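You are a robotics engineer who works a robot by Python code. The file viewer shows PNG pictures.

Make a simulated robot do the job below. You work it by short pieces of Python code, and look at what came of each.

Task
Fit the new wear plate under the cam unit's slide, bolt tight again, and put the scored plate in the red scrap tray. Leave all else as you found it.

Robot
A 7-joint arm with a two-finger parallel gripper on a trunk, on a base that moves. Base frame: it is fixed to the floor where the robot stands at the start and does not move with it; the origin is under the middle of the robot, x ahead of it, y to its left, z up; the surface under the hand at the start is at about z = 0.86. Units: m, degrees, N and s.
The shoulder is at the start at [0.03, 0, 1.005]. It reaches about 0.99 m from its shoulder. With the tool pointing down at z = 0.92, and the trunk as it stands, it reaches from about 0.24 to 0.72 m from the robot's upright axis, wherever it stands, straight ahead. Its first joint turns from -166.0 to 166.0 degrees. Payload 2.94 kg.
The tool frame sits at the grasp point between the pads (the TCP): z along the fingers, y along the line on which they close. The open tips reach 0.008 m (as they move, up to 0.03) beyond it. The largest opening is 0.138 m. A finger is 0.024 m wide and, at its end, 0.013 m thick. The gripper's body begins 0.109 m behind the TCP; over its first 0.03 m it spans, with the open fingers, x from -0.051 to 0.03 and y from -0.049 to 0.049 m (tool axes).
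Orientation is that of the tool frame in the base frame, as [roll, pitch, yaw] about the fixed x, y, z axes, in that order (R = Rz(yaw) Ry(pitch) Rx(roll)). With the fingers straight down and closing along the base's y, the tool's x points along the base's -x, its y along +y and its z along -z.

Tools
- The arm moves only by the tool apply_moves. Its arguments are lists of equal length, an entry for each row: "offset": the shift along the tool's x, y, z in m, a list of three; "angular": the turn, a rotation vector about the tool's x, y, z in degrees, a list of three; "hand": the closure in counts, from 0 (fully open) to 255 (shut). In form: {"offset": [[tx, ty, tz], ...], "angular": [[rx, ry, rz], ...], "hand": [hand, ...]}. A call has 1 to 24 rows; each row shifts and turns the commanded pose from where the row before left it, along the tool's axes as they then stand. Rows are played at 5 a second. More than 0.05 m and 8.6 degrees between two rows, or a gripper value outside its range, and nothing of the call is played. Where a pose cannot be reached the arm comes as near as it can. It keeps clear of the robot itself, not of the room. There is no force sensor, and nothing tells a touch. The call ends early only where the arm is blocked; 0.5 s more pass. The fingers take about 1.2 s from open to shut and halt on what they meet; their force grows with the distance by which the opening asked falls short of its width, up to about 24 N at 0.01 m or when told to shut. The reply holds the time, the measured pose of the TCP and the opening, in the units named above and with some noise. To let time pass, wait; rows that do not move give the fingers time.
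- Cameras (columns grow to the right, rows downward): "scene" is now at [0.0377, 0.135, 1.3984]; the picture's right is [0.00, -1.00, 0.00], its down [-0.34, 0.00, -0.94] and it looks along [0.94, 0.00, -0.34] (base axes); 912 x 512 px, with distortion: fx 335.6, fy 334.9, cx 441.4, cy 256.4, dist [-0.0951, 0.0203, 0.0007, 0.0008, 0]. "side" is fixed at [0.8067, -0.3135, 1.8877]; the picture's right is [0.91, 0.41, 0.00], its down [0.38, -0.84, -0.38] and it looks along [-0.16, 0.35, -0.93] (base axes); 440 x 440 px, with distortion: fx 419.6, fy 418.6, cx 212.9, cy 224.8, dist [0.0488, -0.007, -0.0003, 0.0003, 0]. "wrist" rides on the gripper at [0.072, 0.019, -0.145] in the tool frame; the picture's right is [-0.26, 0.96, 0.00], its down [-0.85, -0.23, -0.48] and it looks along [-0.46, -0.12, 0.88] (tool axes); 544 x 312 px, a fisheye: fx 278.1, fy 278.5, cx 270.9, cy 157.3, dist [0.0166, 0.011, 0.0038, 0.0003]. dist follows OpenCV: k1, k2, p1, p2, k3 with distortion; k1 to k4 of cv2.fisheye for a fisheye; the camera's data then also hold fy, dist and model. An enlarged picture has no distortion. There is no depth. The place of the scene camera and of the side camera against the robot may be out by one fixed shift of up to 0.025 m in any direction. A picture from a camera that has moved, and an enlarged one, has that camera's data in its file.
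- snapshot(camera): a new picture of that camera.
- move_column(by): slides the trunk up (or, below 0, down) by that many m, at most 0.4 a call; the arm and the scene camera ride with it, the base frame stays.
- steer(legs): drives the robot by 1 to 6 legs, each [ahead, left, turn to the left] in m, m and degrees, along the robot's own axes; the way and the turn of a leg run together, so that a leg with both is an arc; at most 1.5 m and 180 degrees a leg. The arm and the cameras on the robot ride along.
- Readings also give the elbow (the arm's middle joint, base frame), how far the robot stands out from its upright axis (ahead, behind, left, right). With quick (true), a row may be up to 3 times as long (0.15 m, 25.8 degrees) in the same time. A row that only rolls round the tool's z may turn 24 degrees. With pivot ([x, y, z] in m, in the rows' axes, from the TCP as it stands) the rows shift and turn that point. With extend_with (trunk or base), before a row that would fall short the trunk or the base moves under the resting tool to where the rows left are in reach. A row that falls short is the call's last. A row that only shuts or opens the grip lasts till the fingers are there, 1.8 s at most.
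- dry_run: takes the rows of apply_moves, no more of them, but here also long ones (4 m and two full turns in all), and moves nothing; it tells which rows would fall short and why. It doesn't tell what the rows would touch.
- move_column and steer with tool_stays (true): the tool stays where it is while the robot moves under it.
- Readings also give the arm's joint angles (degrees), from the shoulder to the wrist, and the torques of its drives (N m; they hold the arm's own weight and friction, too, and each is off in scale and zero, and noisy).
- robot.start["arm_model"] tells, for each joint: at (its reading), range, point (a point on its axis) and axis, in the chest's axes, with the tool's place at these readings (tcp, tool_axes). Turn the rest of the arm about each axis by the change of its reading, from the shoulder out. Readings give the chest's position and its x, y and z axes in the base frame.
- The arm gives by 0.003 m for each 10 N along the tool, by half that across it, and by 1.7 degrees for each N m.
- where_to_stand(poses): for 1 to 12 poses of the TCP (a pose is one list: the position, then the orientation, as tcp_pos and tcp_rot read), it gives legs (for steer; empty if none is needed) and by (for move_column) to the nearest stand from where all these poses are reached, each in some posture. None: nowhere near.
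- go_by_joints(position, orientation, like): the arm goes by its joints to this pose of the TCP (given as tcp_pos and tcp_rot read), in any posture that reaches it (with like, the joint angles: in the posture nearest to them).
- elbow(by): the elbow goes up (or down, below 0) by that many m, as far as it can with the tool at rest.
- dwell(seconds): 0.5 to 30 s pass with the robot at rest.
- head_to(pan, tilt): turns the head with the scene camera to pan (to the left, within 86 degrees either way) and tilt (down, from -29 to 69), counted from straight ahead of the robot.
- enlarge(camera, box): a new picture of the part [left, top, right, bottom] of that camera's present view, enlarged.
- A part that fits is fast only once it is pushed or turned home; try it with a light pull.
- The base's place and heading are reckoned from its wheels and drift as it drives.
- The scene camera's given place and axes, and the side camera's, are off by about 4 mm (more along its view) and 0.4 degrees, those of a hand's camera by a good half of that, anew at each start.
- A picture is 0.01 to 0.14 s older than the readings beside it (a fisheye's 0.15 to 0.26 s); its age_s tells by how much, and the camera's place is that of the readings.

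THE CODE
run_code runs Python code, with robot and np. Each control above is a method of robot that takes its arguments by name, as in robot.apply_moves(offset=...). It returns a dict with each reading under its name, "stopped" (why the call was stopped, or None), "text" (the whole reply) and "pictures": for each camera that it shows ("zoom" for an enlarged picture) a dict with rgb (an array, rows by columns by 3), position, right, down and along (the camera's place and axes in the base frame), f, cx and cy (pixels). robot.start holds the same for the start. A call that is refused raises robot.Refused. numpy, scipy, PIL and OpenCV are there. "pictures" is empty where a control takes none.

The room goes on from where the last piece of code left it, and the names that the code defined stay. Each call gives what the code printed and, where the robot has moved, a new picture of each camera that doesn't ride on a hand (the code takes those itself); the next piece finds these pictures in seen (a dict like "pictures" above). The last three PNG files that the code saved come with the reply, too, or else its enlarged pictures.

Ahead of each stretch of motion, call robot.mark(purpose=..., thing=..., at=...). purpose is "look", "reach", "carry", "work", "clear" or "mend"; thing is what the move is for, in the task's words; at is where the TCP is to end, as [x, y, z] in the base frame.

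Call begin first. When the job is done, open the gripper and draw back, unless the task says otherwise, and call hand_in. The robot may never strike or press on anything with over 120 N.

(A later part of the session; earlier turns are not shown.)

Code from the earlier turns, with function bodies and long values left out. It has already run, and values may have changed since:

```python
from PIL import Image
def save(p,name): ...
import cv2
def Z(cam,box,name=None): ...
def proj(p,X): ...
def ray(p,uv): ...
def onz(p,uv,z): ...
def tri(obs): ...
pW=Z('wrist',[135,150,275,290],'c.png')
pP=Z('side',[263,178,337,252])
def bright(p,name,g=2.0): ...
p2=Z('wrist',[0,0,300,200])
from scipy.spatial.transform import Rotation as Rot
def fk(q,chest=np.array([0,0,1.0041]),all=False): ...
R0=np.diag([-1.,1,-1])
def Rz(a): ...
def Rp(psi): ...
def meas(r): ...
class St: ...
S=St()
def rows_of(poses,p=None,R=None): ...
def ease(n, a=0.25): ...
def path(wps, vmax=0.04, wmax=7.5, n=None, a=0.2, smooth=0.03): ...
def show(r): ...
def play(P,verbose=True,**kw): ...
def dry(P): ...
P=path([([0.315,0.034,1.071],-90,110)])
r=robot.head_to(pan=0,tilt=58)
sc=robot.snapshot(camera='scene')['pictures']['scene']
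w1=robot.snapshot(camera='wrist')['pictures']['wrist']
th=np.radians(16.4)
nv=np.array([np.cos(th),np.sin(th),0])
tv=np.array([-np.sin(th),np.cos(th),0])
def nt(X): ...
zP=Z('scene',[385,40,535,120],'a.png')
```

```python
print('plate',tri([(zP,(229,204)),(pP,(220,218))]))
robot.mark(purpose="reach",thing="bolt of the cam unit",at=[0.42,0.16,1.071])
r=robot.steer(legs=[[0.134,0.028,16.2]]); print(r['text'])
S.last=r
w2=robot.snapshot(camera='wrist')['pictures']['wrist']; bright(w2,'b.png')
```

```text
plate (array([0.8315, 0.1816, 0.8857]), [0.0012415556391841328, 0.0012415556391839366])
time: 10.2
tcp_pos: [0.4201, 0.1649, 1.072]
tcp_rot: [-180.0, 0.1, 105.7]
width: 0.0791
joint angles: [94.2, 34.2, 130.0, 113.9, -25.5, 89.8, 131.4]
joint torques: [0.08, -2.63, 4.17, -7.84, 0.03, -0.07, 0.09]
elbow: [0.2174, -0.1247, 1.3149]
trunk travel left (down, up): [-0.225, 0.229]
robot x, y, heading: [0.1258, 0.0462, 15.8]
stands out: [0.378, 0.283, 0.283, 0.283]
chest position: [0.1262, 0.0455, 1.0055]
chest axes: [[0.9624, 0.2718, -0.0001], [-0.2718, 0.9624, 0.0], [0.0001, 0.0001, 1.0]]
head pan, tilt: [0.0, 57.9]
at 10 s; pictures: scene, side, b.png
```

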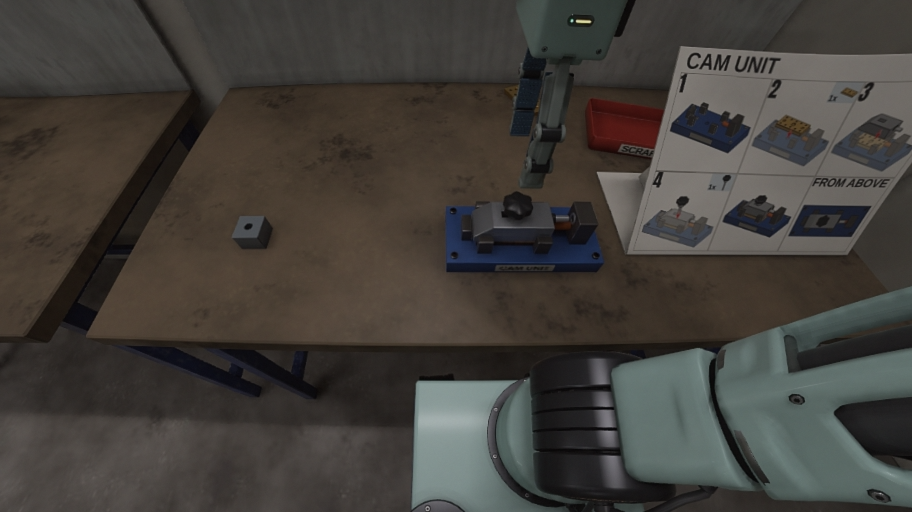

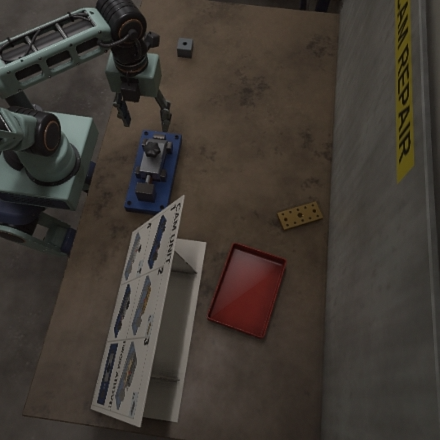

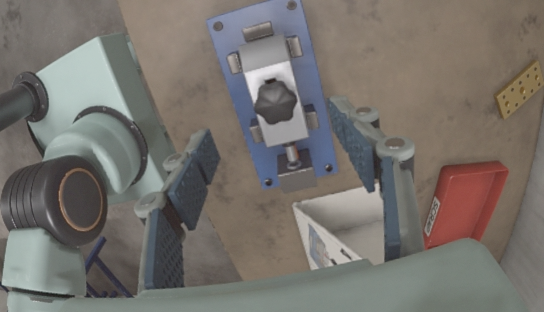

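```python
PICS={}
def cap(name,cam,box=None,file=None,g=1.8):
    r=robot.enlarge(camera=cam,box=box) if box is not None else robot.snapshot(camera=cam)
    p=r['pictures']['zoom' if box is not None else cam]; p=dict(p); p['cam']=cam
    p['tp'],p['tR']=meas(r) if 'tcp_pos' in r else meas(S.last)
    PICS[name]=p
    if file: bright(p,file,g)
    return p
def up(p,file,k=2,g=1.8,box=None):
    im=np.clip(255*(np.asarray(p['rgb'])/255.)**(1/g*1.2)*1.1,0,255).astype('uint8')
    if box: im=im[box[1]:box[3],box[0]:box[2]]
    Image.fromarray(cv2.resize(im,None,fx=k,fy=k,interpolation=cv2.INTER_CUBIC)).save(file)
S.p,Rm=meas(S.last); S.psi=105.7-180; S.R=Rp(S.psi)
a=cap('A1','wrist',[180,0,380,200]); up(a,'a.png')
b=cap('A2','wrist',[225,55,325,155]); up(b,'b.png')
c=cap('A3','scene',[435,180,615,282],'c.png')
for p in (a,b,c): print(p['rgb'].shape,{k:v for k,v in p.items() if k!='rgb'})
```

```text
(544, 544, 3) {'position': array([0.4187, 0.239 , 1.2161]), 'right': array([ 1.    ,  0.0097, -0.0019]), 'down': array([ 0.0094, -0.8795,  0.476 ]), 'along': array([ 0.003 , -0.476 , -0.8795]), 'f': 647.6, 'cx': 244.6, 'cy': 434.5, 'age_s': 0.162, 'cam': 'wrist', 'tp': array([0.4201, 0.1649, 1.072 ]), 'tR': array([[-0.2706,  0.9627,  0.0005],
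       [ 0.9627,  0.2706, -0.0017],
       [-0.0017, -0.    , -1.    ]])}
(544, 544, 3) {'position': array([0.4187, 0.239 , 1.2161]), 'right': array([ 1.    ,  0.0097, -0.0019]), 'down': array([ 0.0094, -0.8795,  0.476 ]), 'along': array([ 0.003 , -0.476 , -0.8795]), 'f': 1430.5, 'cx': 249.0, 'cy': 555.5, 'age_s': 0.162, 'cam': 'wrist', 'tp': array([0.4201, 0.1649, 1.072 ]), 'tR': array([[-0.2706,  0.9627,  0.0005],
       [ 0.9627,  0.2706, -0.0017],
       [-0.0017, -0.    , -1.    ]])}
(514, 912, 3) {'position': array([0.0925, 0.1761, 1.329 ]), 'right': array([ 0.2718, -0.9623,  0.    ]), 'down': array([-0.8156, -0.2304, -0.5308]), 'along': array([ 0.5108,  0.1442, -0.8475]), 'f': 1639.2, 'cx': 35.1, 'cy': 385.6, 'age_s': 0.037, 'cam': 'scene', 'tp': array([0.4201, 0.1649, 1.072 ]), 'tR': array([[-0.2706,  0.9627,  0.0005],
       [ 0.9627,  0.2706, -0.0017],
       [-0.0017, -0.    , -1.    ]])}
at 10 s; pictures: a.png, b.png, c.png
```

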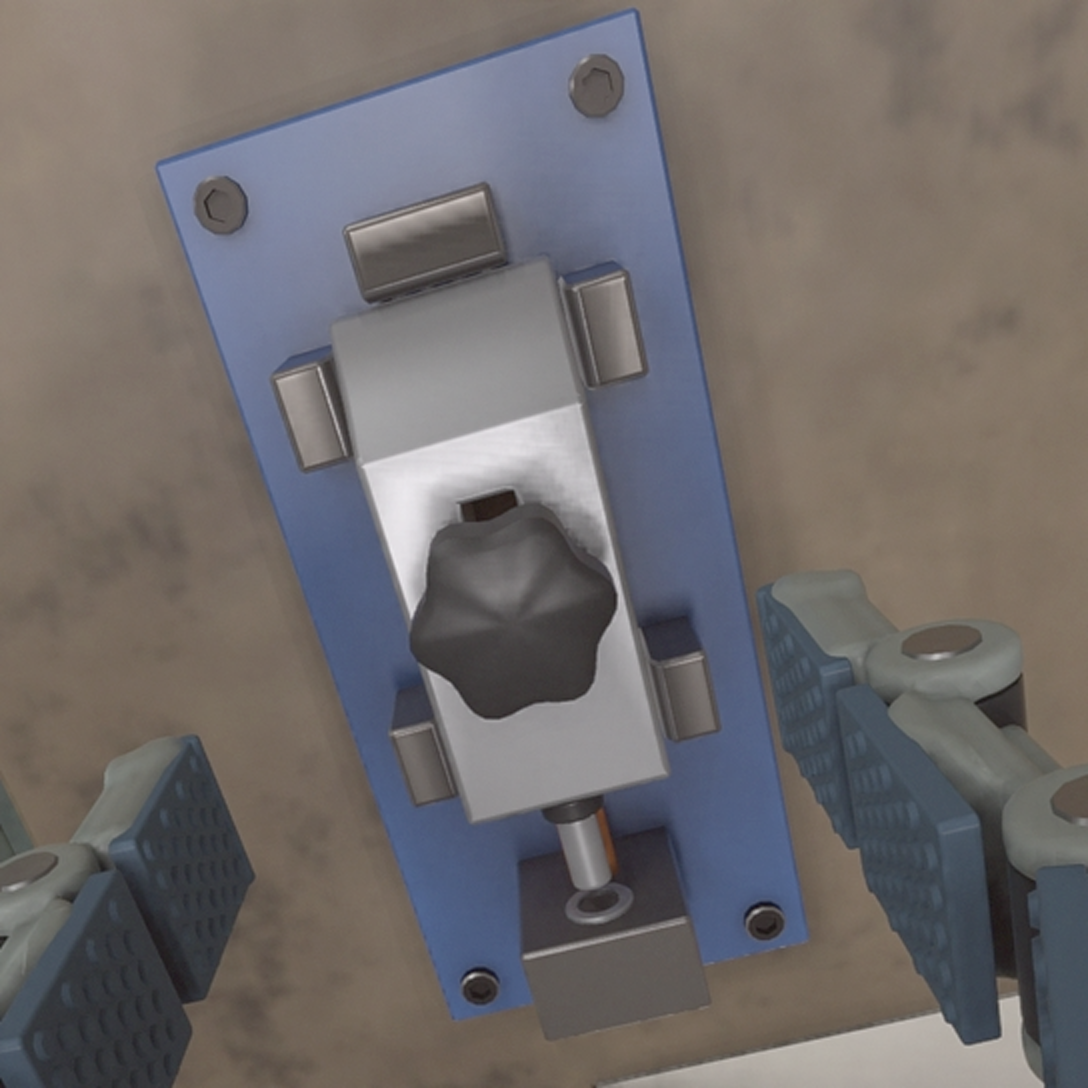

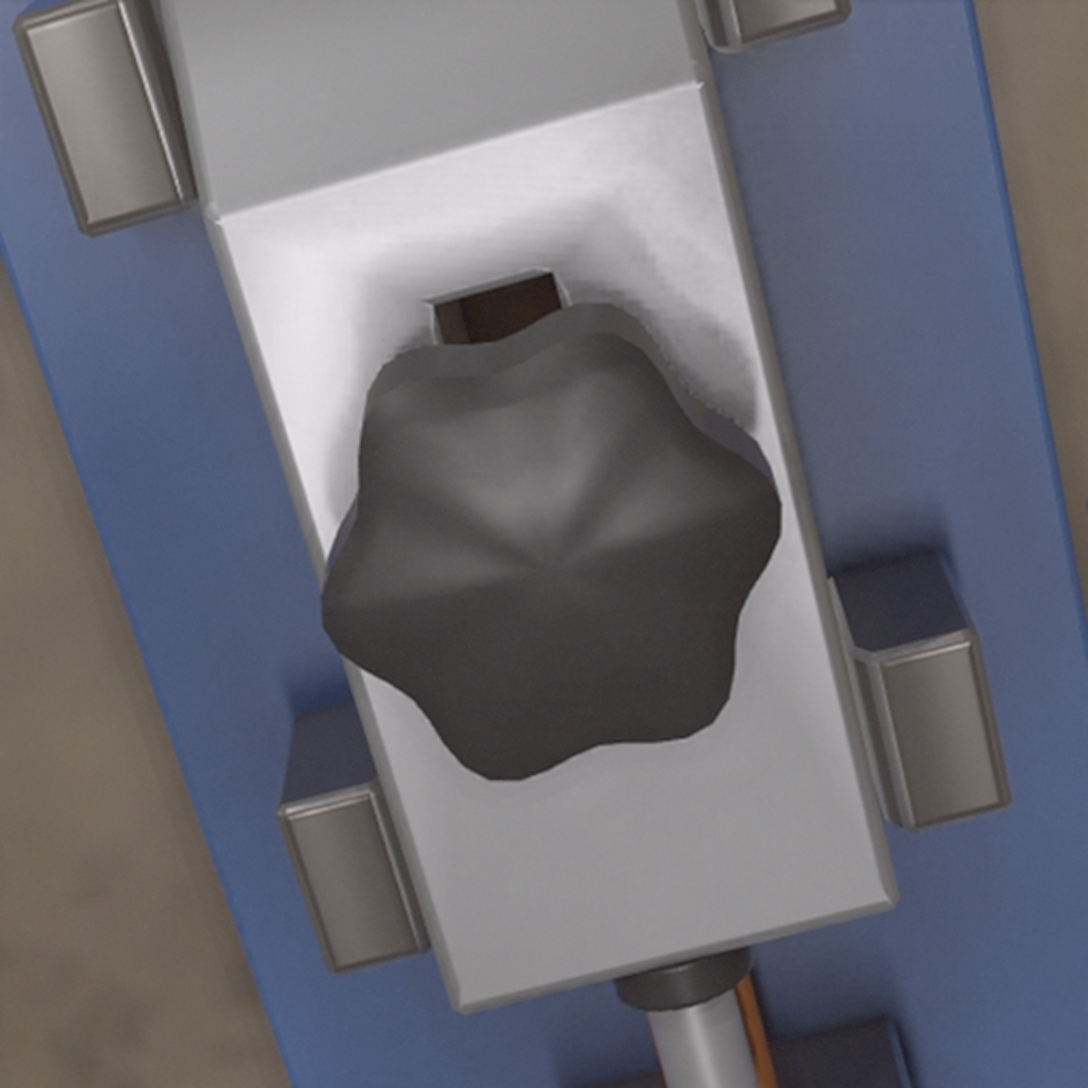

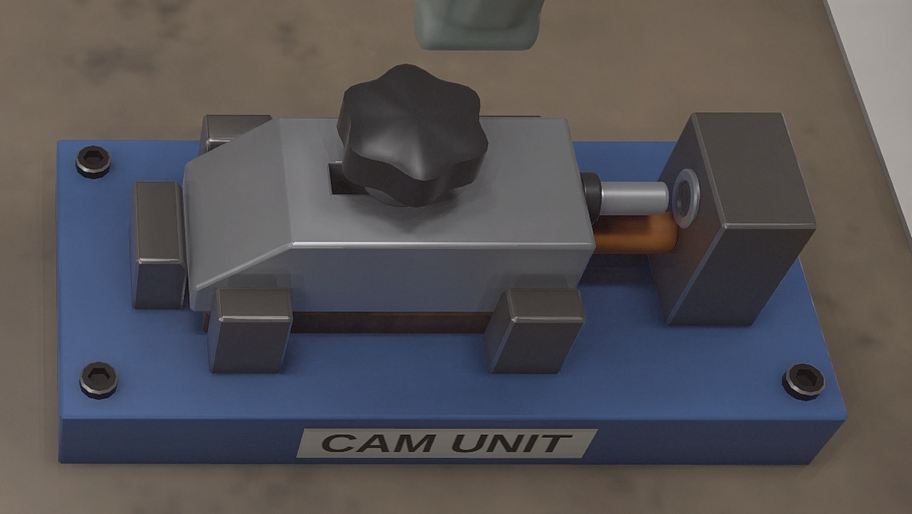

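```python
h=lambda u,v:((u+.5)/2-.5,(v+.5)/2-.5)
obs={'nl':(h(219,205),(98,376),(366,106)),'fl':(h(597,85),(92,159),(477,242)),'nr':(h(479,986),(805,378),None),
'slide_nr':(h(469,822),(593,245),(105,341)),'slide_nl':(h(361,464),(292,244),(268,262)),'slide_fr':(h(667,775),(568,119),None),'slide_fl':(h(583,403),(279,119),(338,335)),
'knob':(h(514,620),(414,121),(222,380)),'base_nl':(h(156,164),(60,418),(374,71)),'base_fl':(h(638,9),(57,141),(513,242)),'base_nr':(h(453,1020),(846,417),None),
'block_nl':(h(525,958),(723,225),(40,391)),'block_fl':(h(690,918),(694,113),None)}
for k,(x,y,z) in obs.items():
    X,e=tri([(a,x),(c,y)]); s=f"{k:9s} wrist+scene {X} {e[0]:.4f}"
    if z: X,e=tri([(a,x),(pW,z)]); s+=f"   wrist+wrist0 {X} {e[0]:.4f}"
    print(s)
lob=np.array([h(*q) for q in [(322,607),(385,395),(612,337),(781,512),(712,722),(505,780)]])
for z in (0.962,0.967):
    L=onz(b,lob,z); C=L.mean(0); print(C,np.linalg.norm(L-C,axis=1),np.degrees(np.arctan2(L[:,1]-C[1],L[:,0]-C[0])))
```

```text
nl        wrist+scene [0.3595 0.2314 0.9004] 0.0001   wrist+wrist0 [0.3576 0.2308 0.8914] 0.0005
fl        wrist+scene [0.4401 0.2544 0.9039] 0.0000   wrist+wrist0 [0.4407 0.2545 0.8918] 0.0005
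nr        wrist+scene [0.4182 0.023  0.897 ] 0.0037
slide_nr  wrist+scene [0.4155 0.1    0.9419] 0.0031   wrist+wrist0 [0.4144 0.1    0.9358] 0.0003
slide_nl  wrist+scene [0.3926 0.1839 0.9427] 0.0015   wrist+wrist0 [0.3915 0.1838 0.936 ] 0.0003
slide_fr  wrist+scene [0.4615 0.1127 0.9427] 0.0034
slide_fl  wrist+scene [0.4375 0.1968 0.9444] 0.0013   wrist+wrist0 [0.4376 0.1963 0.9354] 0.0005
knob      wrist+scene [0.4244 0.1588 0.9692] 0.0023   wrist+wrist0 [0.4236 0.158  0.9616] 0.0007
base_nl   wrist+scene [0.3452 0.2393 0.8943] 0.0001   wrist+wrist0 [0.3438 0.2388 0.8885] 0.0004
base_fl   wrist+scene [0.4481 0.2683 0.8996] 0.0004   wrist+wrist0 [0.4492 0.2689 0.8868] 0.0002
base_nr   wrist+scene [0.4102 0.0084 0.8931] 0.0033
block_nl  wrist+scene [0.4295 0.0648 0.946 ] 0.0030   wrist+wrist0 [0.4285 0.0652 0.9422] 0.0005
block_fl  wrist+scene [0.4695 0.0768 0.9473] 0.0036
[0.424  0.1586 0.962 ] [0.0217 0.0216 0.0211 0.0212 0.0215 0.0217] [-168.362   134.9421   76.856    13.6665  -44.9723 -101.0886]
[0.4239 0.1601 0.967 ] [0.0212 0.0211 0.0207 0.0208 0.0211 0.0212] [-168.362   134.9421   76.856    13.6665  -44.9723 -101.0886]
at 10 s; pictures: none, as the robot has not moved
```

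```python
fl=cap('FL','wrist',[165,118,235,198]); up(fl,'a.png')
fr=cap('FR','wrist',[315,88,395,168]); up(fr,'b.png')
fs=cap('FS','scene',[480,60,600,200],'c.png')
def toolcam(p):
    q=dict(p); R=p['tR']
    q['position']=R.T@(p['position']-p['tp'])
    for k in('right','down','along'): q[k]=R.T@p[k]
    return q
t=toolcam(fl); print(t['position'],t['right'],t['down'],t['along'],fl['rgb'].shape)
```

```text
[ 0.0715  0.0187 -0.1442] [-0.2613  0.9653  0.0024] [-0.8501 -0.2289 -0.4745] [-0.4575 -0.1259  0.8803] (544, 544, 3)
at 10 s; pictures: a.png, b.png, c.png
```

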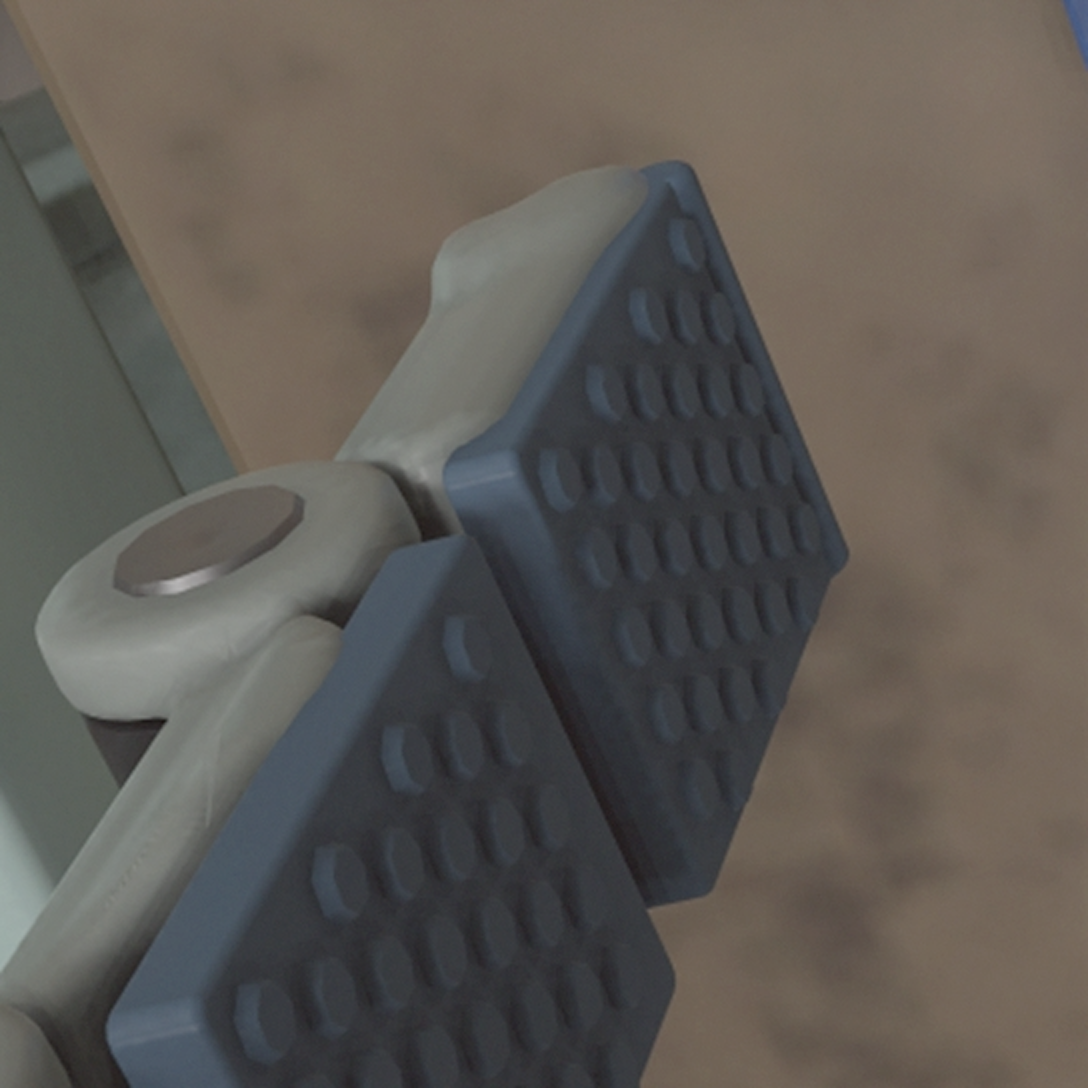

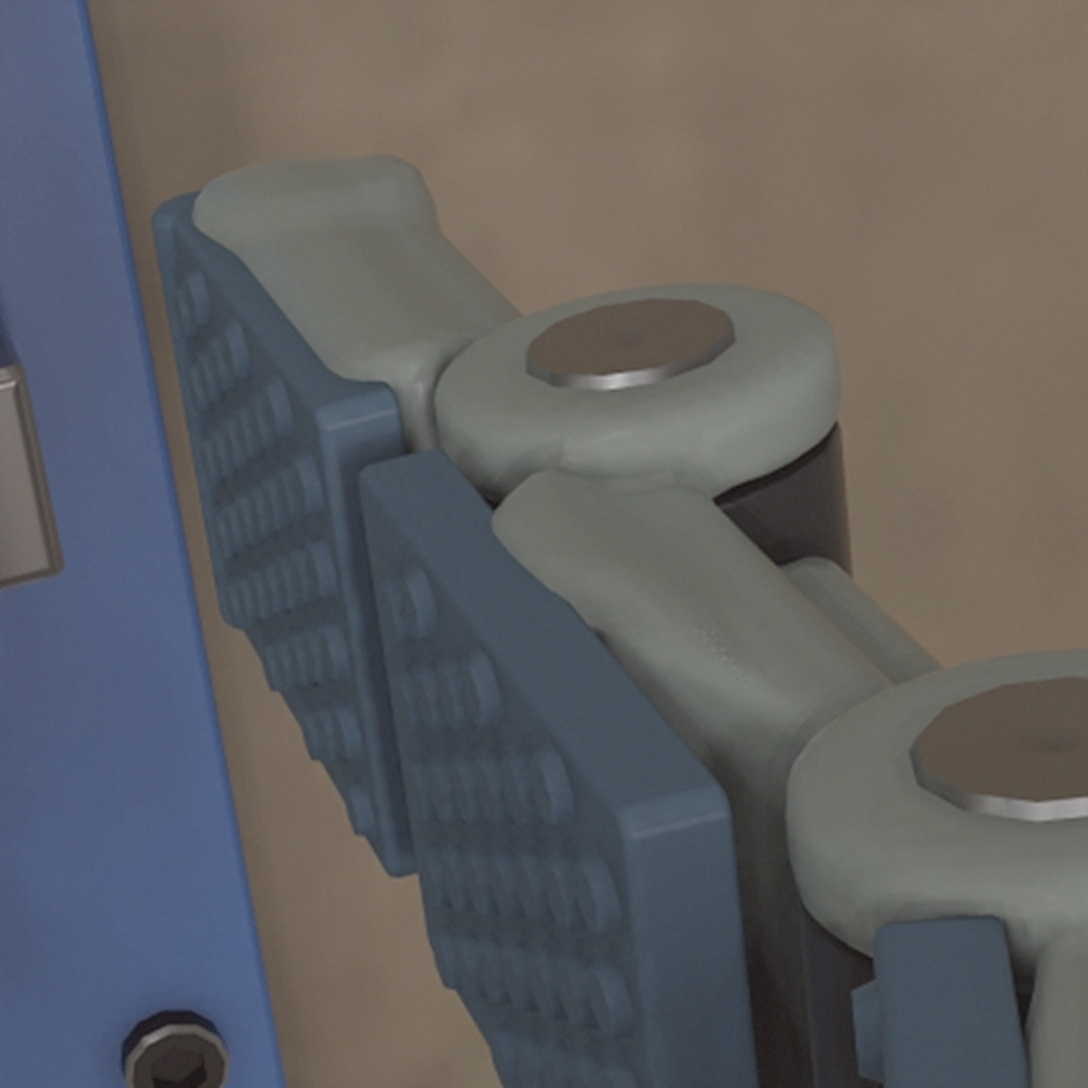

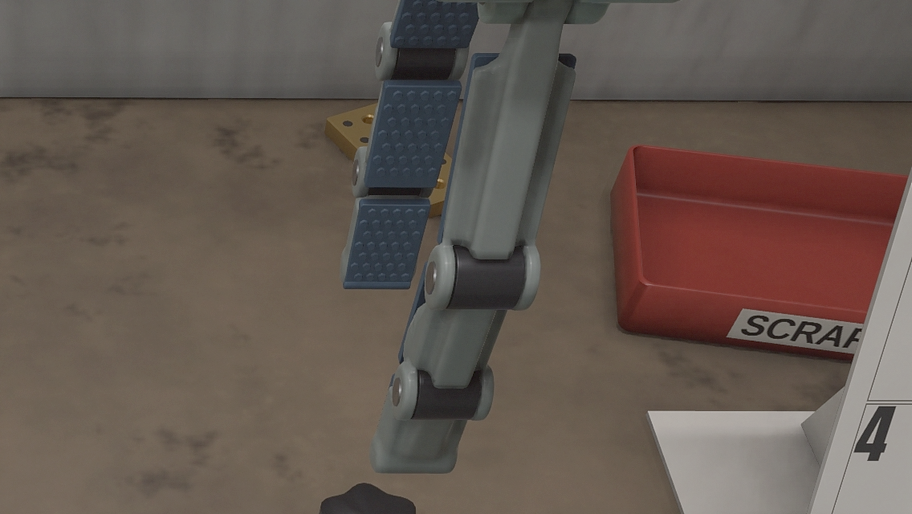

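```python
def onplane(p,uv,ax,val):
    d=ray(p,uv); t=(val-p['position'][ax])/d[:,ax]; return p['position']+d*t[:,None]
Lp=np.array([h(*q) for q in [(690,162),(850,556),(520,455),(712,893)]]); Rpx=np.array([h(*q) for q in [(152,213),(222,618),(318,420),(390,875)]])
print(onplane(toolcam(fl),Lp,1,-0.0791/2)); print(onplane(toolcam(fr),Rpx,1,0.0791/2))
from scipy.optimize import least_squares
def res(x):
    # camera shift relative to tip centre, pad half width, pad length
    hw,ln=x[3],x[4]; out=[]
    for p,uv,s in ((fl,Lp,-1),(fr,Rpx,1)):
        X=np.array([[hw,s*0.0396,0],[-hw,s*0.0396,0],[hw,s*0.0396,-ln],[-hw,s*0.0396,-ln]])+x[:3]
        out.append((proj(toolcam(p),X)-uv).ravel())
    return np.concatenate(out)
o=least_squares(res,[0,0,0.02,0.012,0.03]); print(o.x,np.round(o.fun,1))
```

```text
[[ 0.0149 -0.0396  0.0251]
 [-0.0088 -0.0396  0.0251]
 [ 0.0157 -0.0396 -0.0092]
 [-0.007  -0.0395 -0.0097]]
[[ 0.0151  0.0396  0.0241]
 [-0.0085  0.0396  0.0248]
 [ 0.0186  0.0396 -0.0165]
 [-0.0027  0.0396 -0.0166]]
[0.0044 0.0005 0.0226 0.0115 0.0325] [-4.   0.2 -5.1 -3.   2.9  1.4  4.8  0.9  6.9 -3.6  6.9 -5.1 -6.2  1.7 -5.4  5.6]
at 10 s; pictures: none, as the robot has not moved
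```

```python
robot.mark(purpose="reach",thing="bolt of the cam unit",at=[0.4245,0.157,0.972])
r=play(path([([0.4245,0.157,1.015],-105.2,130)]))
a2=cap('B1','wrist',[150,0,400,250]); up(a2,'a.png')
b2=cap('B2','wrist',[215,65,345,195]); up(b2,'b.png')
c2=cap('B3','scene',[435,150,615,282],'c.png')
```

```text
t 12.2 tcp [0.4249 0.1562 1.0141] err mm [ 0.4 -0.8 -0.9] rot err [-0.17  0.15 -0.  ] w 0.0671 stopped None
   q [103.5, 28.5, 128.2, 122.2, -22.6, 77.7, 154.6] tau [-0.6, -1.85, 3.33, -8.46, 0.11, -0.02, 0.01] chest [0.1267, 0.0457, 1.0055]
at 12 s; pictures: scene, side, a.png, b.png, c.png
```

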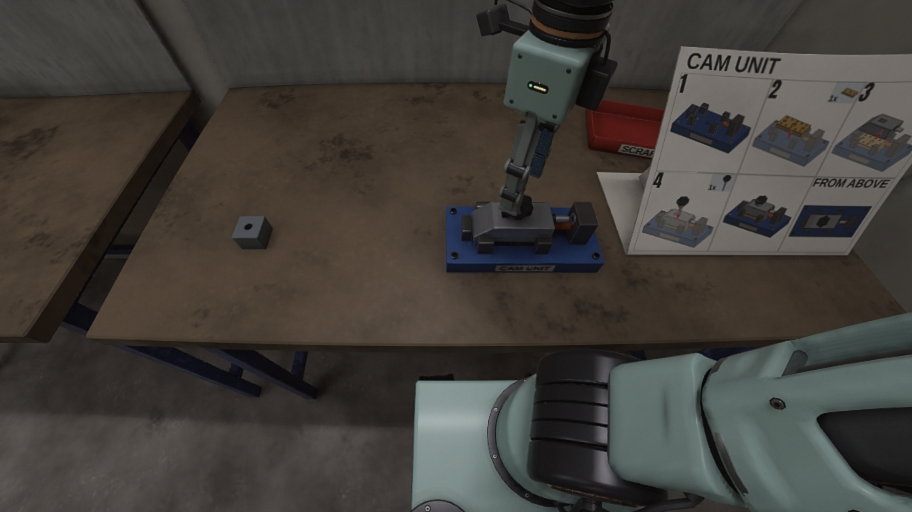

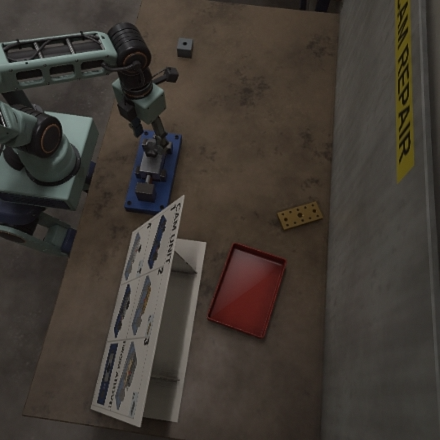

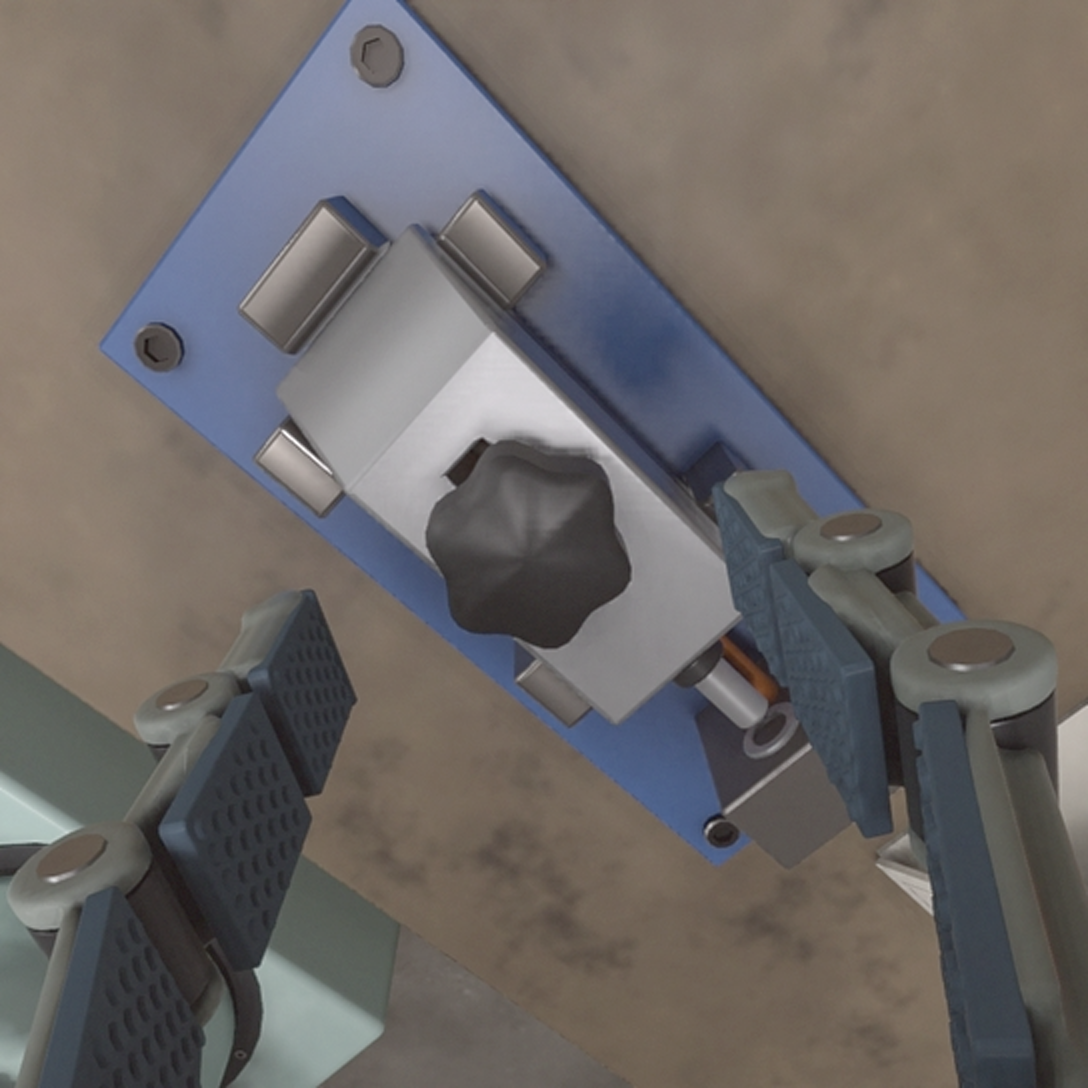

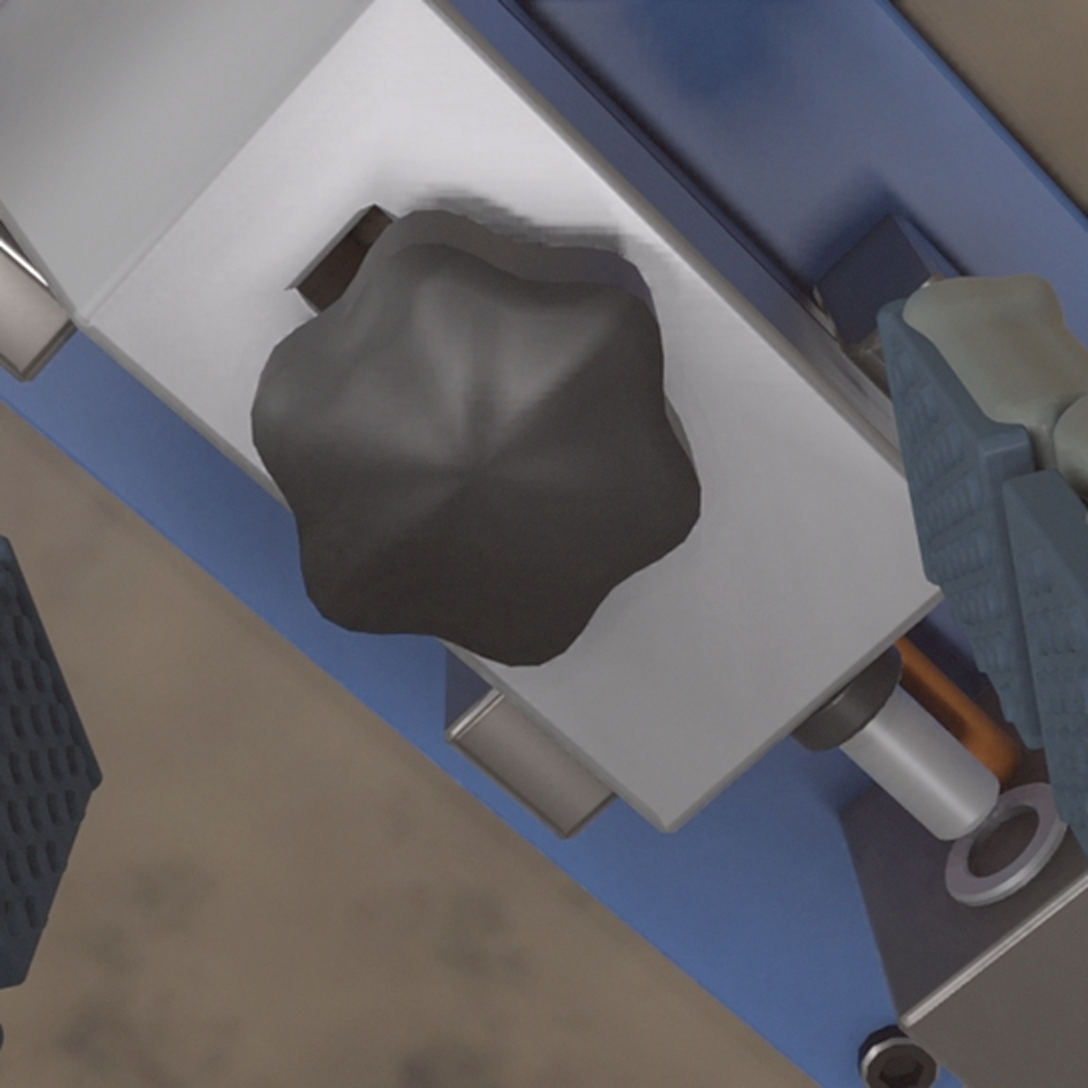

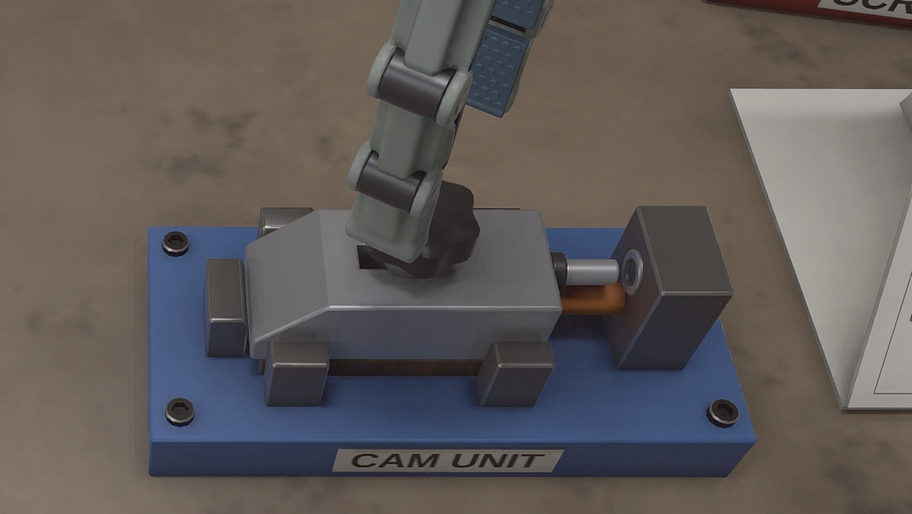

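```python
OBS=[]
def ob(pic,d,half=True):
    for k,uv in d.items(): OBS.append((pic,k,np.array(h(*uv) if half else uv,float)))
ob('A1',{'nl':(219,205),'fl':(597,85),'nr':(479,986),'fr':(765,922),'base_nl':(156,164),'base_fl':(638,9),'base_nr':(453,1020),'base_fr':(807,943),'block_nl':(525,958),'block_fl':(690,918)})
ob('A2',{'slide_nl':(216,221),'slide_fl':(702,85),'slide_nr':(460,1006),'slide_fr':(890,900),'knob':(553,567),'slot_n':(433,304),'slot_f':(553,272)})
ob('B1',{'nl':(157,347),'fl':(377,55),'nr':(721,832),'base_nl':(99,347),'base_nr':(718,865),'block_nl':(724,814),'slide_fl':(495,333)})
ob('B2',{'slide_nl':(88,324),'slide_nr':(669,825),'knob':(477,468),'slot_n':(296,288),'slot_f':(375,205)})
GROUPS=[['nl','fl','nr','fr'],['base_nl','base_fl','base_nr','base_fr'],['slide_nl','slide_fl','slide_nr','slide_fr'],['block_nl','block_fl'],['slot_n','slot_f']]
TIPS=[('FL',-1,Lp[:2],0.0791),('FR',1,Rpx[:2],0.0791)]
CAL=np.zeros(6)
def corr(p,cal=None,dp=np.zeros(6)):
    cal=CAL if cal is None else cal
    q=dict(p); R=p['tR']
    dR=Rot.from_rotvec(dp[3:]).as_matrix()@R@Rot.from_rotvec(cal[3:]).as_matrix()@R.T
    q['position']=p['position']+R@cal[:3]+dp[:3]
    for k in('right','down','along'):
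        v=dR@p[k]; q[k]=v/np.linalg.norm(v)
    return q
PT={}
def BA(usetips=True,verbose=True,sp=0.0003,sr=0.08):
    global CAL
    names=sorted({o[1] for o in OBS}); stations={}
    key=lambda n: tuple(np.round(PICS[n]['position'],3))+tuple(np.round(PICS[n]['along'],2))
    for o in OBS: stations.setdefault(o[0][0] if o[0][1].isdigit() else o[0][:2],len(stations))
    st=lambda n: stations[n[0] if n[1].isdigit() else n[:2]]
    X0=[]
    for n in names:
        oo=[(corr(PICS[o[0]]),o[2]) for o in OBS if o[1]==n]
        if n in PT: X0.append(PT[n])
        elif len({st(o[0]) for o in OBS if o[1]==n})>1: X0.append(tri(oo)[0])
        else: X0.append(onz(oo[0][0],oo[0][1],0.91)[0])
    ns=len(stations); idx={n:i for i,n in enumerate(names)}
    def f(x):
        cal=x[:6]; ztip=x[6]; dp=x[7:7+6*ns].reshape(ns,6); X=x[7+6*ns:].reshape(-1,3)
        out=[cal[:3]/0.002,cal[3:]/np.radians(0.25),(dp[:,:3]/sp).ravel(),(dp[:,3:]/np.radians(sr)).ravel(),[(ztip-0.025)/0.003]]
        for pn in sorted({o[0] for o in OBS}):
            oo=[o for o in OBS if o[0]==pn]; p=corr(PICS[pn],cal,dp[st(pn)])
            sig=max(0.6,p['f']/900)
            out.append(((proj(p,X[[idx[o[1]] for o in oo]])-np.array([o[2] for o in oo]))/sig).ravel())
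        for g in GROUPS:
            z=np.array([X[idx[n],2] for n in g if n in idx]); 
            if len(z)>1: out.append((z-z.mean())/0.0002)
        if usetips:
            for pn,s,uv,w in TIPS:
                p=toolcam(corr(PICS[pn],cal)); out.append(((proj(p,[[0.0118,s*w/2,ztip],[-0.0118,s*w/2,ztip]])-uv)/6).ravel())
        return np.concatenate(out)
    o=least_squares(f,np.r_[CAL,0.025,np.zeros(6*ns),np.ravel(X0)],x_scale=0.001)
    CAL=o.x[:6]; X=o.x[7+6*ns:].reshape(-1,3); sd=np.sqrt(np.diag(np.linalg.pinv(o.jac.T@o.jac)))
    for n in names: PT[n]=X[idx[n]]
    print('cal mm',CAL[:3]*1000,'+-',sd[:3]*1000,'deg',np.degrees(CAL[3:]),'ztip',o.x[6],'rms',np.sqrt((o.fun**2).mean()))
    if verbose:
        for n in names: print(f'{n:10s}',PT[n],np.round(sd[7+6*ns+3*idx[n]:][:3]*1000,1))
    return o
BA(False); o=BA(True)
```

```text
cal mm [-2.9391  0.4504  0.018 ] +- [1.4443 1.2294 2.    ] deg [-0.0053 -0.2256 -0.037 ] ztip 0.02500000000000001 rms 0.2864861670194478
base_fl    [0.4515 0.2653 0.8844] [1.4 1.6 4.1]
base_fr    [0.5178 0.0307 0.8844] [1.9 2.3 4.1]
base_nl    [0.345  0.235  0.8845] [1.6 1.5 4.1]
base_nr    [0.4113 0.0012 0.8844] [1.4 2.6 4.1]
block_fl   [0.4712 0.0731 0.9417] [1.5 2.2 4.1]
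block_nl   [0.4307 0.0611 0.9417] [1.3 2.4 4.1]
fl         [0.4433 0.251  0.8882] [1.3 1.6 4. ]
fr         [0.5034 0.0402 0.8882] [1.8 2.1 4. ]
knob       [0.426  0.1538 0.9604] [1.2 1.3 3.7]
nl         [0.3593 0.2272 0.8882] [1.5 1.4 4. ]
nr         [0.419  0.0163 0.8882] [1.4 2.4 4. ]
slide_fl   [0.4399 0.1917 0.9309] [1.2 1.2 3.7]
slide_fr   [0.4642 0.1071 0.9309] [1.4 1.5 3.7]
slide_nl   [0.3932 0.1787 0.9309] [1.2 1.2 3.7]
slide_nr   [0.4174 0.0937 0.9309] [1.2 1.6 3.7]
slot_f     [0.426  0.1743 0.932 ] [1.2 1.2 3.8]
slot_n     [0.4144 0.1711 0.932 ] [1.2 1.2 3.8]
cal mm [-2.6052 -0.0799  0.1257] +- [0.8152 0.7102 1.7043] deg [-0.0113 -0.1961 -0.0288] ztip 0.02477609004776941 rms 0.28275919771352637
base_fl    [0.4511 0.2658 0.8842] [0.9 1.  3.7]
base_fr    [0.5173 0.0312 0.8842] [1.3 2.2 3.7]
base_nl    [0.3445 0.2355 0.8842] [1.3 0.9 3.7]
base_nr    [0.4108 0.0017 0.8842] [1.  2.5 3.7]
block_fl   [0.4707 0.0735 0.9413] [0.9 2.1 3.7]
block_nl   [0.4302 0.0614 0.9413] [0.7 2.3 3.7]
fl         [0.4428 0.2515 0.8879] [0.7 0.9 3.6]
fr         [0.5029 0.0407 0.8879] [1.1 2.  3.6]
knob       [0.4255 0.1542 0.96  ] [0.6 1.  3.2]
nl         [0.3587 0.2277 0.8879] [1.1 0.8 3.6]
nr         [0.4185 0.0167 0.8879] [0.9 2.3 3.6]
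slide_fl   [0.4394 0.1922 0.9305] [0.6 0.7 3.1]
slide_fr   [0.4637 0.1075 0.9305] [0.7 1.3 3.1]
slide_nl   [0.3927 0.1791 0.9305] [0.8 0.8 3.1]
slide_nr   [0.4169 0.0941 0.9305] [0.7 1.5 3.1]
slot_f     [0.4255 0.1747 0.9316] [0.6 0.8 3.2]
slot_n     [0.4139 0.1715 0.9316] [0.7 0.8 3.2]
at 12 s; pictures: none, as the robot has not moved
```

```python
K=np.array([0.4255,0.1543])
r=play(path([([K[0]-0.0003,K[1]+0.0005,0.970],-105.0,150)],vmax=0.015))
a3=cap('C1','wrist',[150,0,400,250]); up(a3,'a.png')
c3=cap('C3','scene',[455,150,585,262],'c.png')
```

```text
t 13.7 tcp [0.4262 0.154  0.9704] err mm [ 1.  -0.8  0.4] rot err [-0.14  0.25 -0.1 ] w 0.0571 stopped None
   q [102.4, 27.2, 123.7, 127.8, -23.9, 70.1, 154.0] tau [0.19, -0.95, 3.55, -7.69, 0.01, 0.09, 0.1] chest [0.1267, 0.0456, 1.0055]
at 14 s; pictures: scene, side, a.png, c.png
```

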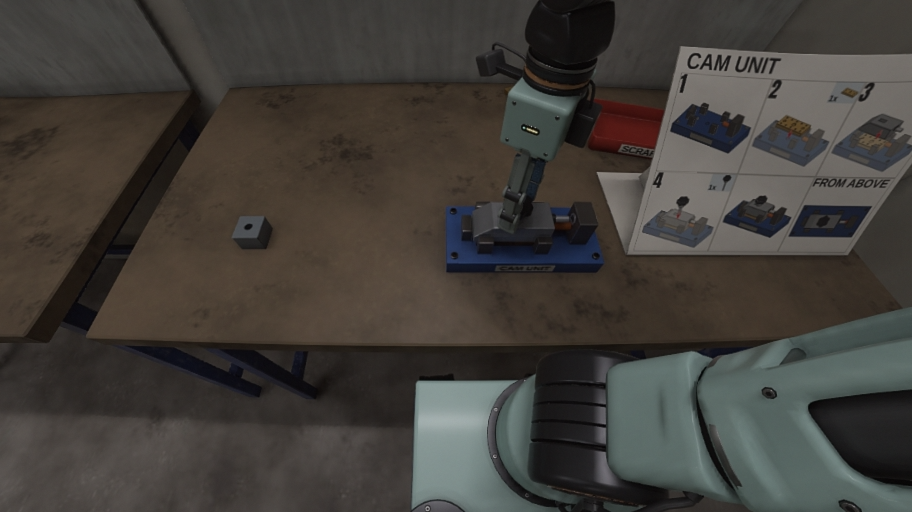

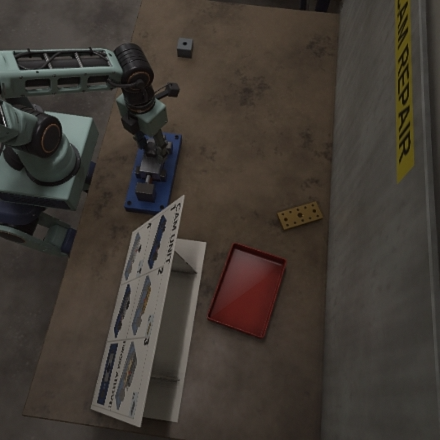

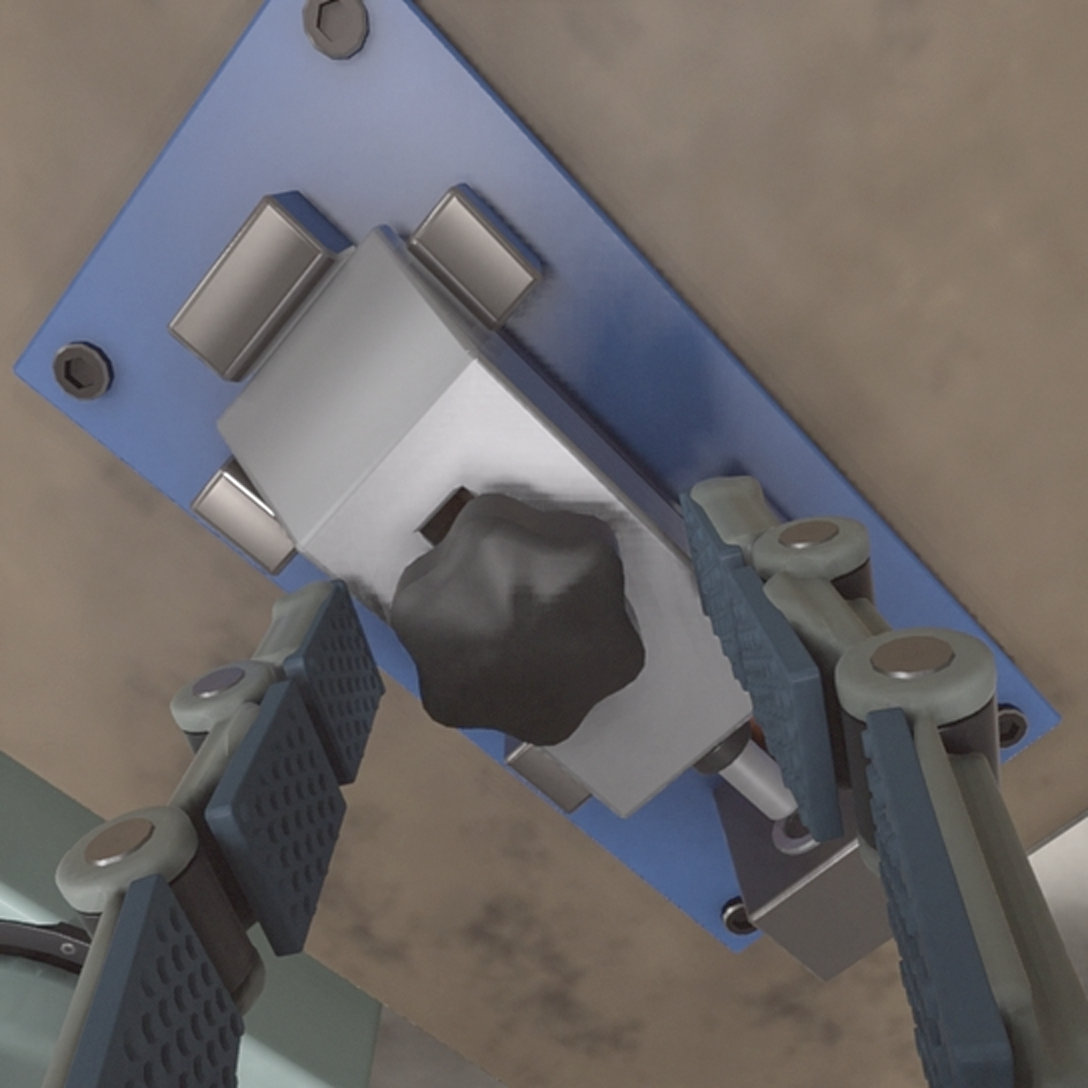

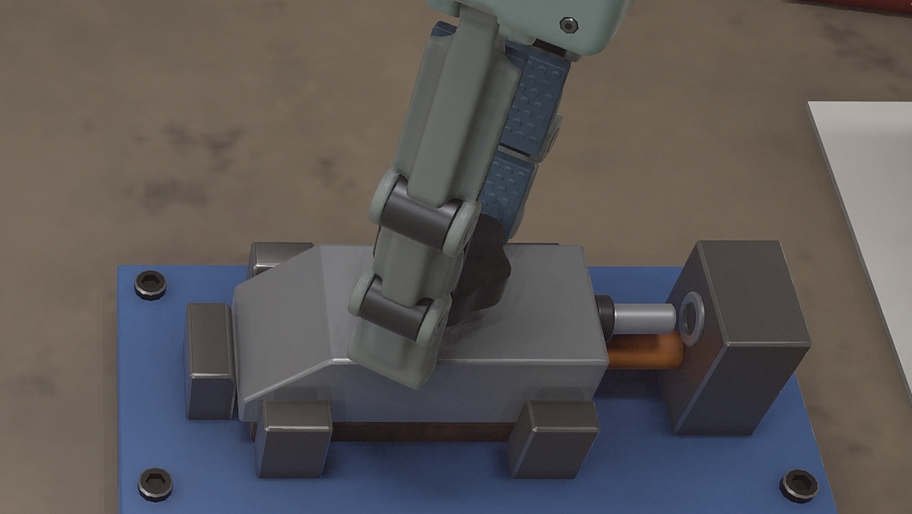

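```python
ob('C1',{'nl':(81,371),'fl':(336,22),'base_nl':(13,371),'base_nr':(738,954),'base_fr':(1062,717),'block_nl':(750,919),'slide_fl':(477,359),'slide_nl':(298,549),'slide_nr':(624,814),'knob':(516,625),'slot_n':(421,530),'slot_f':(465,487)})
TIPS.append(('C1',-1,np.array([h(342,580),h(385,690)]),0.0571))
o=BA(True)
```

```text
cal mm [-2.7515 -0.2437  0.2381] +- [0.7513 0.6349 1.7012] deg [-0.057  -0.206  -0.0426] ztip 0.024562594479547048 rms 0.8402177301908754
base_fl    [0.451  0.265  0.8889] [0.8 0.8 2.4]
base_fr    [0.5172 0.0344 0.8888] [0.9 1.4 2.4]
base_nl    [0.3461 0.2349 0.8889] [0.9 0.7 2.4]
base_nr    [0.4118 0.0041 0.8889] [0.9 1.6 2.4]
block_fl   [0.4708 0.0747 0.9439] [0.7 1.3 2.5]
block_nl   [0.4307 0.0628 0.9439] [0.6 1.5 2.5]
fl         [0.443  0.2508 0.8913] [0.6 0.7 2.5]
fr         [0.5028 0.0424 0.8913] [0.9 1.4 2.5]
knob       [0.4254 0.1538 0.9575] [0.5 0.8 2.4]
nl         [0.3598 0.2273 0.8913] [0.9 0.7 2.5]
nr         [0.4192 0.0187 0.8913] [0.8 1.5 2.5]
slide_fl   [0.4398 0.1925 0.9355] [0.5 0.6 2.2]
slide_fr   [0.4635 0.1095 0.9356] [0.6 0.9 2.2]
slide_nl   [0.3936 0.1799 0.9356] [0.6 0.6 2.2]
slide_nr   [0.4178 0.0962 0.9356] [0.6 1.  2.2]
slot_f     [0.4259 0.1746 0.9341] [0.5 0.6 2.4]
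slot_n     [0.4144 0.1716 0.9341] [0.6 0.7 2.4]
at 14 s; pictures: none, as the robot has not moved
```

```python
OBS[:]=[o_ for o_ in OBS if not(o_[0]=='C1' and o_[1]=='knob')]
o=BA(True)
print(proj(corr(a3),PT['knob'])*2)
for pn,k,uv in OBS:
    e=proj(corr(PICS[pn]),PT[k])[0]-uv
    if np.abs(e).max()>1.5: print(pn,k,e)
def mark(p,X,file,k=2,g=1.8,lines=None):
    im=np.clip(255*(np.asarray(p['rgb'])/255.)**(1/g*1.2)*1.1,0,255).astype('uint8')
    im=np.ascontiguousarray(cv2.resize(im,None,fx=k,fy=k,interpolation=cv2.INTER_CUBIC))
    q=corr(p) if p.get('cam')=='wrist' else p
    if len(X):
        for u in (proj(q,X)+.5)*k-.5: cv2.drawMarker(im,(int(round(u[0])),int(round(u[1]))),(0,255,0),cv2.MARKER_CROSS,12,1)
    for L in (lines or []):
        cv2.polylines(im,[np.round(((proj(q,L)+.5)*k-.5)*16).astype(np.int32)],False,(255,255,0),1,cv2.LINE_AA,4)
    Image.fromarray(im).save(file)
def circ(c,r,n=40): 
    a=np.linspace(0,2*np.pi,n); return np.array(c)+r*np.c_[np.cos(a),np.sin(a),0*a]
mark(a3,np.array(list(PT.values())),'a.png',lines=[circ(PT['knob'],0.0213)])
```

```text
cal mm [-2.7367 -0.6428  0.3178] +- [0.7501 0.6359 1.7011] deg [-0.1682 -0.2531 -0.0423] ztip 0.02439752313260808 rms 0.6198251063974121
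base_fl    [0.4513 0.2647 0.8894] [0.8 0.8 2.4]
base_fr    [0.5173 0.0345 0.8893] [0.9 1.4 2.4]
base_nl    [0.3465 0.2347 0.8894] [0.9 0.7 2.4]
base_nr    [0.412  0.0043 0.8894] [0.8 1.6 2.4]
block_fl   [0.471  0.0745 0.944 ] [0.7 1.3 2.5]
block_nl   [0.4307 0.0628 0.944 ] [0.6 1.5 2.5]
fl         [0.4432 0.2505 0.8924] [0.6 0.7 2.5]
fr         [0.5028 0.0427 0.8924] [0.9 1.4 2.5]
knob       [0.426  0.1549 0.9637] [0.5 0.9 2.7]
nl         [0.3604 0.2271 0.8924] [0.9 0.7 2.5]
nr         [0.4194 0.0192 0.8924] [0.8 1.5 2.5]
slide_fl   [0.4398 0.1924 0.9362] [0.5 0.6 2.2]
slide_fr   [0.4636 0.1095 0.9363] [0.6 0.9 2.2]
slide_nl   [0.3938 0.1799 0.9363] [0.6 0.6 2.2]
slide_nr   [0.4179 0.0965 0.9362] [0.6 1.  2.2]
slot_f     [0.4261 0.1747 0.935 ] [0.5 0.6 2.4]
slot_n     [0.4146 0.1716 0.935 ] [0.5 0.7 2.4]
[[515.3997 636.2276]]
A1 nl [2.1779 0.635 ]
A1 fl [1.9962 1.437 ]
A1 fr [1.9096 0.6088]
A1 base_nl [1.956  1.2451]
A1 base_fl [1.917 0.786]
A1 base_nr [2.1652 1.5656]
A1 base_fr [ 2.7005 -0.503 ]
A1 block_fl [1.9747 0.6233]
A2 slide_nl [ 3.6898 -0.0694]
A2 slide_fl [5.4086 1.4351]
A2 slide_nr [5.5853 1.0452]
A2 slide_fr [4.3378 1.3468]
A2 knob [4.4781 0.9479]
A2 slot_n [4.6639 2.0187]
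A2 slot_f [3.9873 2.8303]
B2 slide_nl [-4.0747  2.0148]
B2 slide_nr [-1.2124  2.4998]
B2 knob [-1.1701  2.2643]
B2 slot_n [-0.5173  1.9128]
B2 slot_f [-0.1464  2.5144]
C1 base_nr [-1.7078 -1.6573]
at 14 s; pictures: a.png
```

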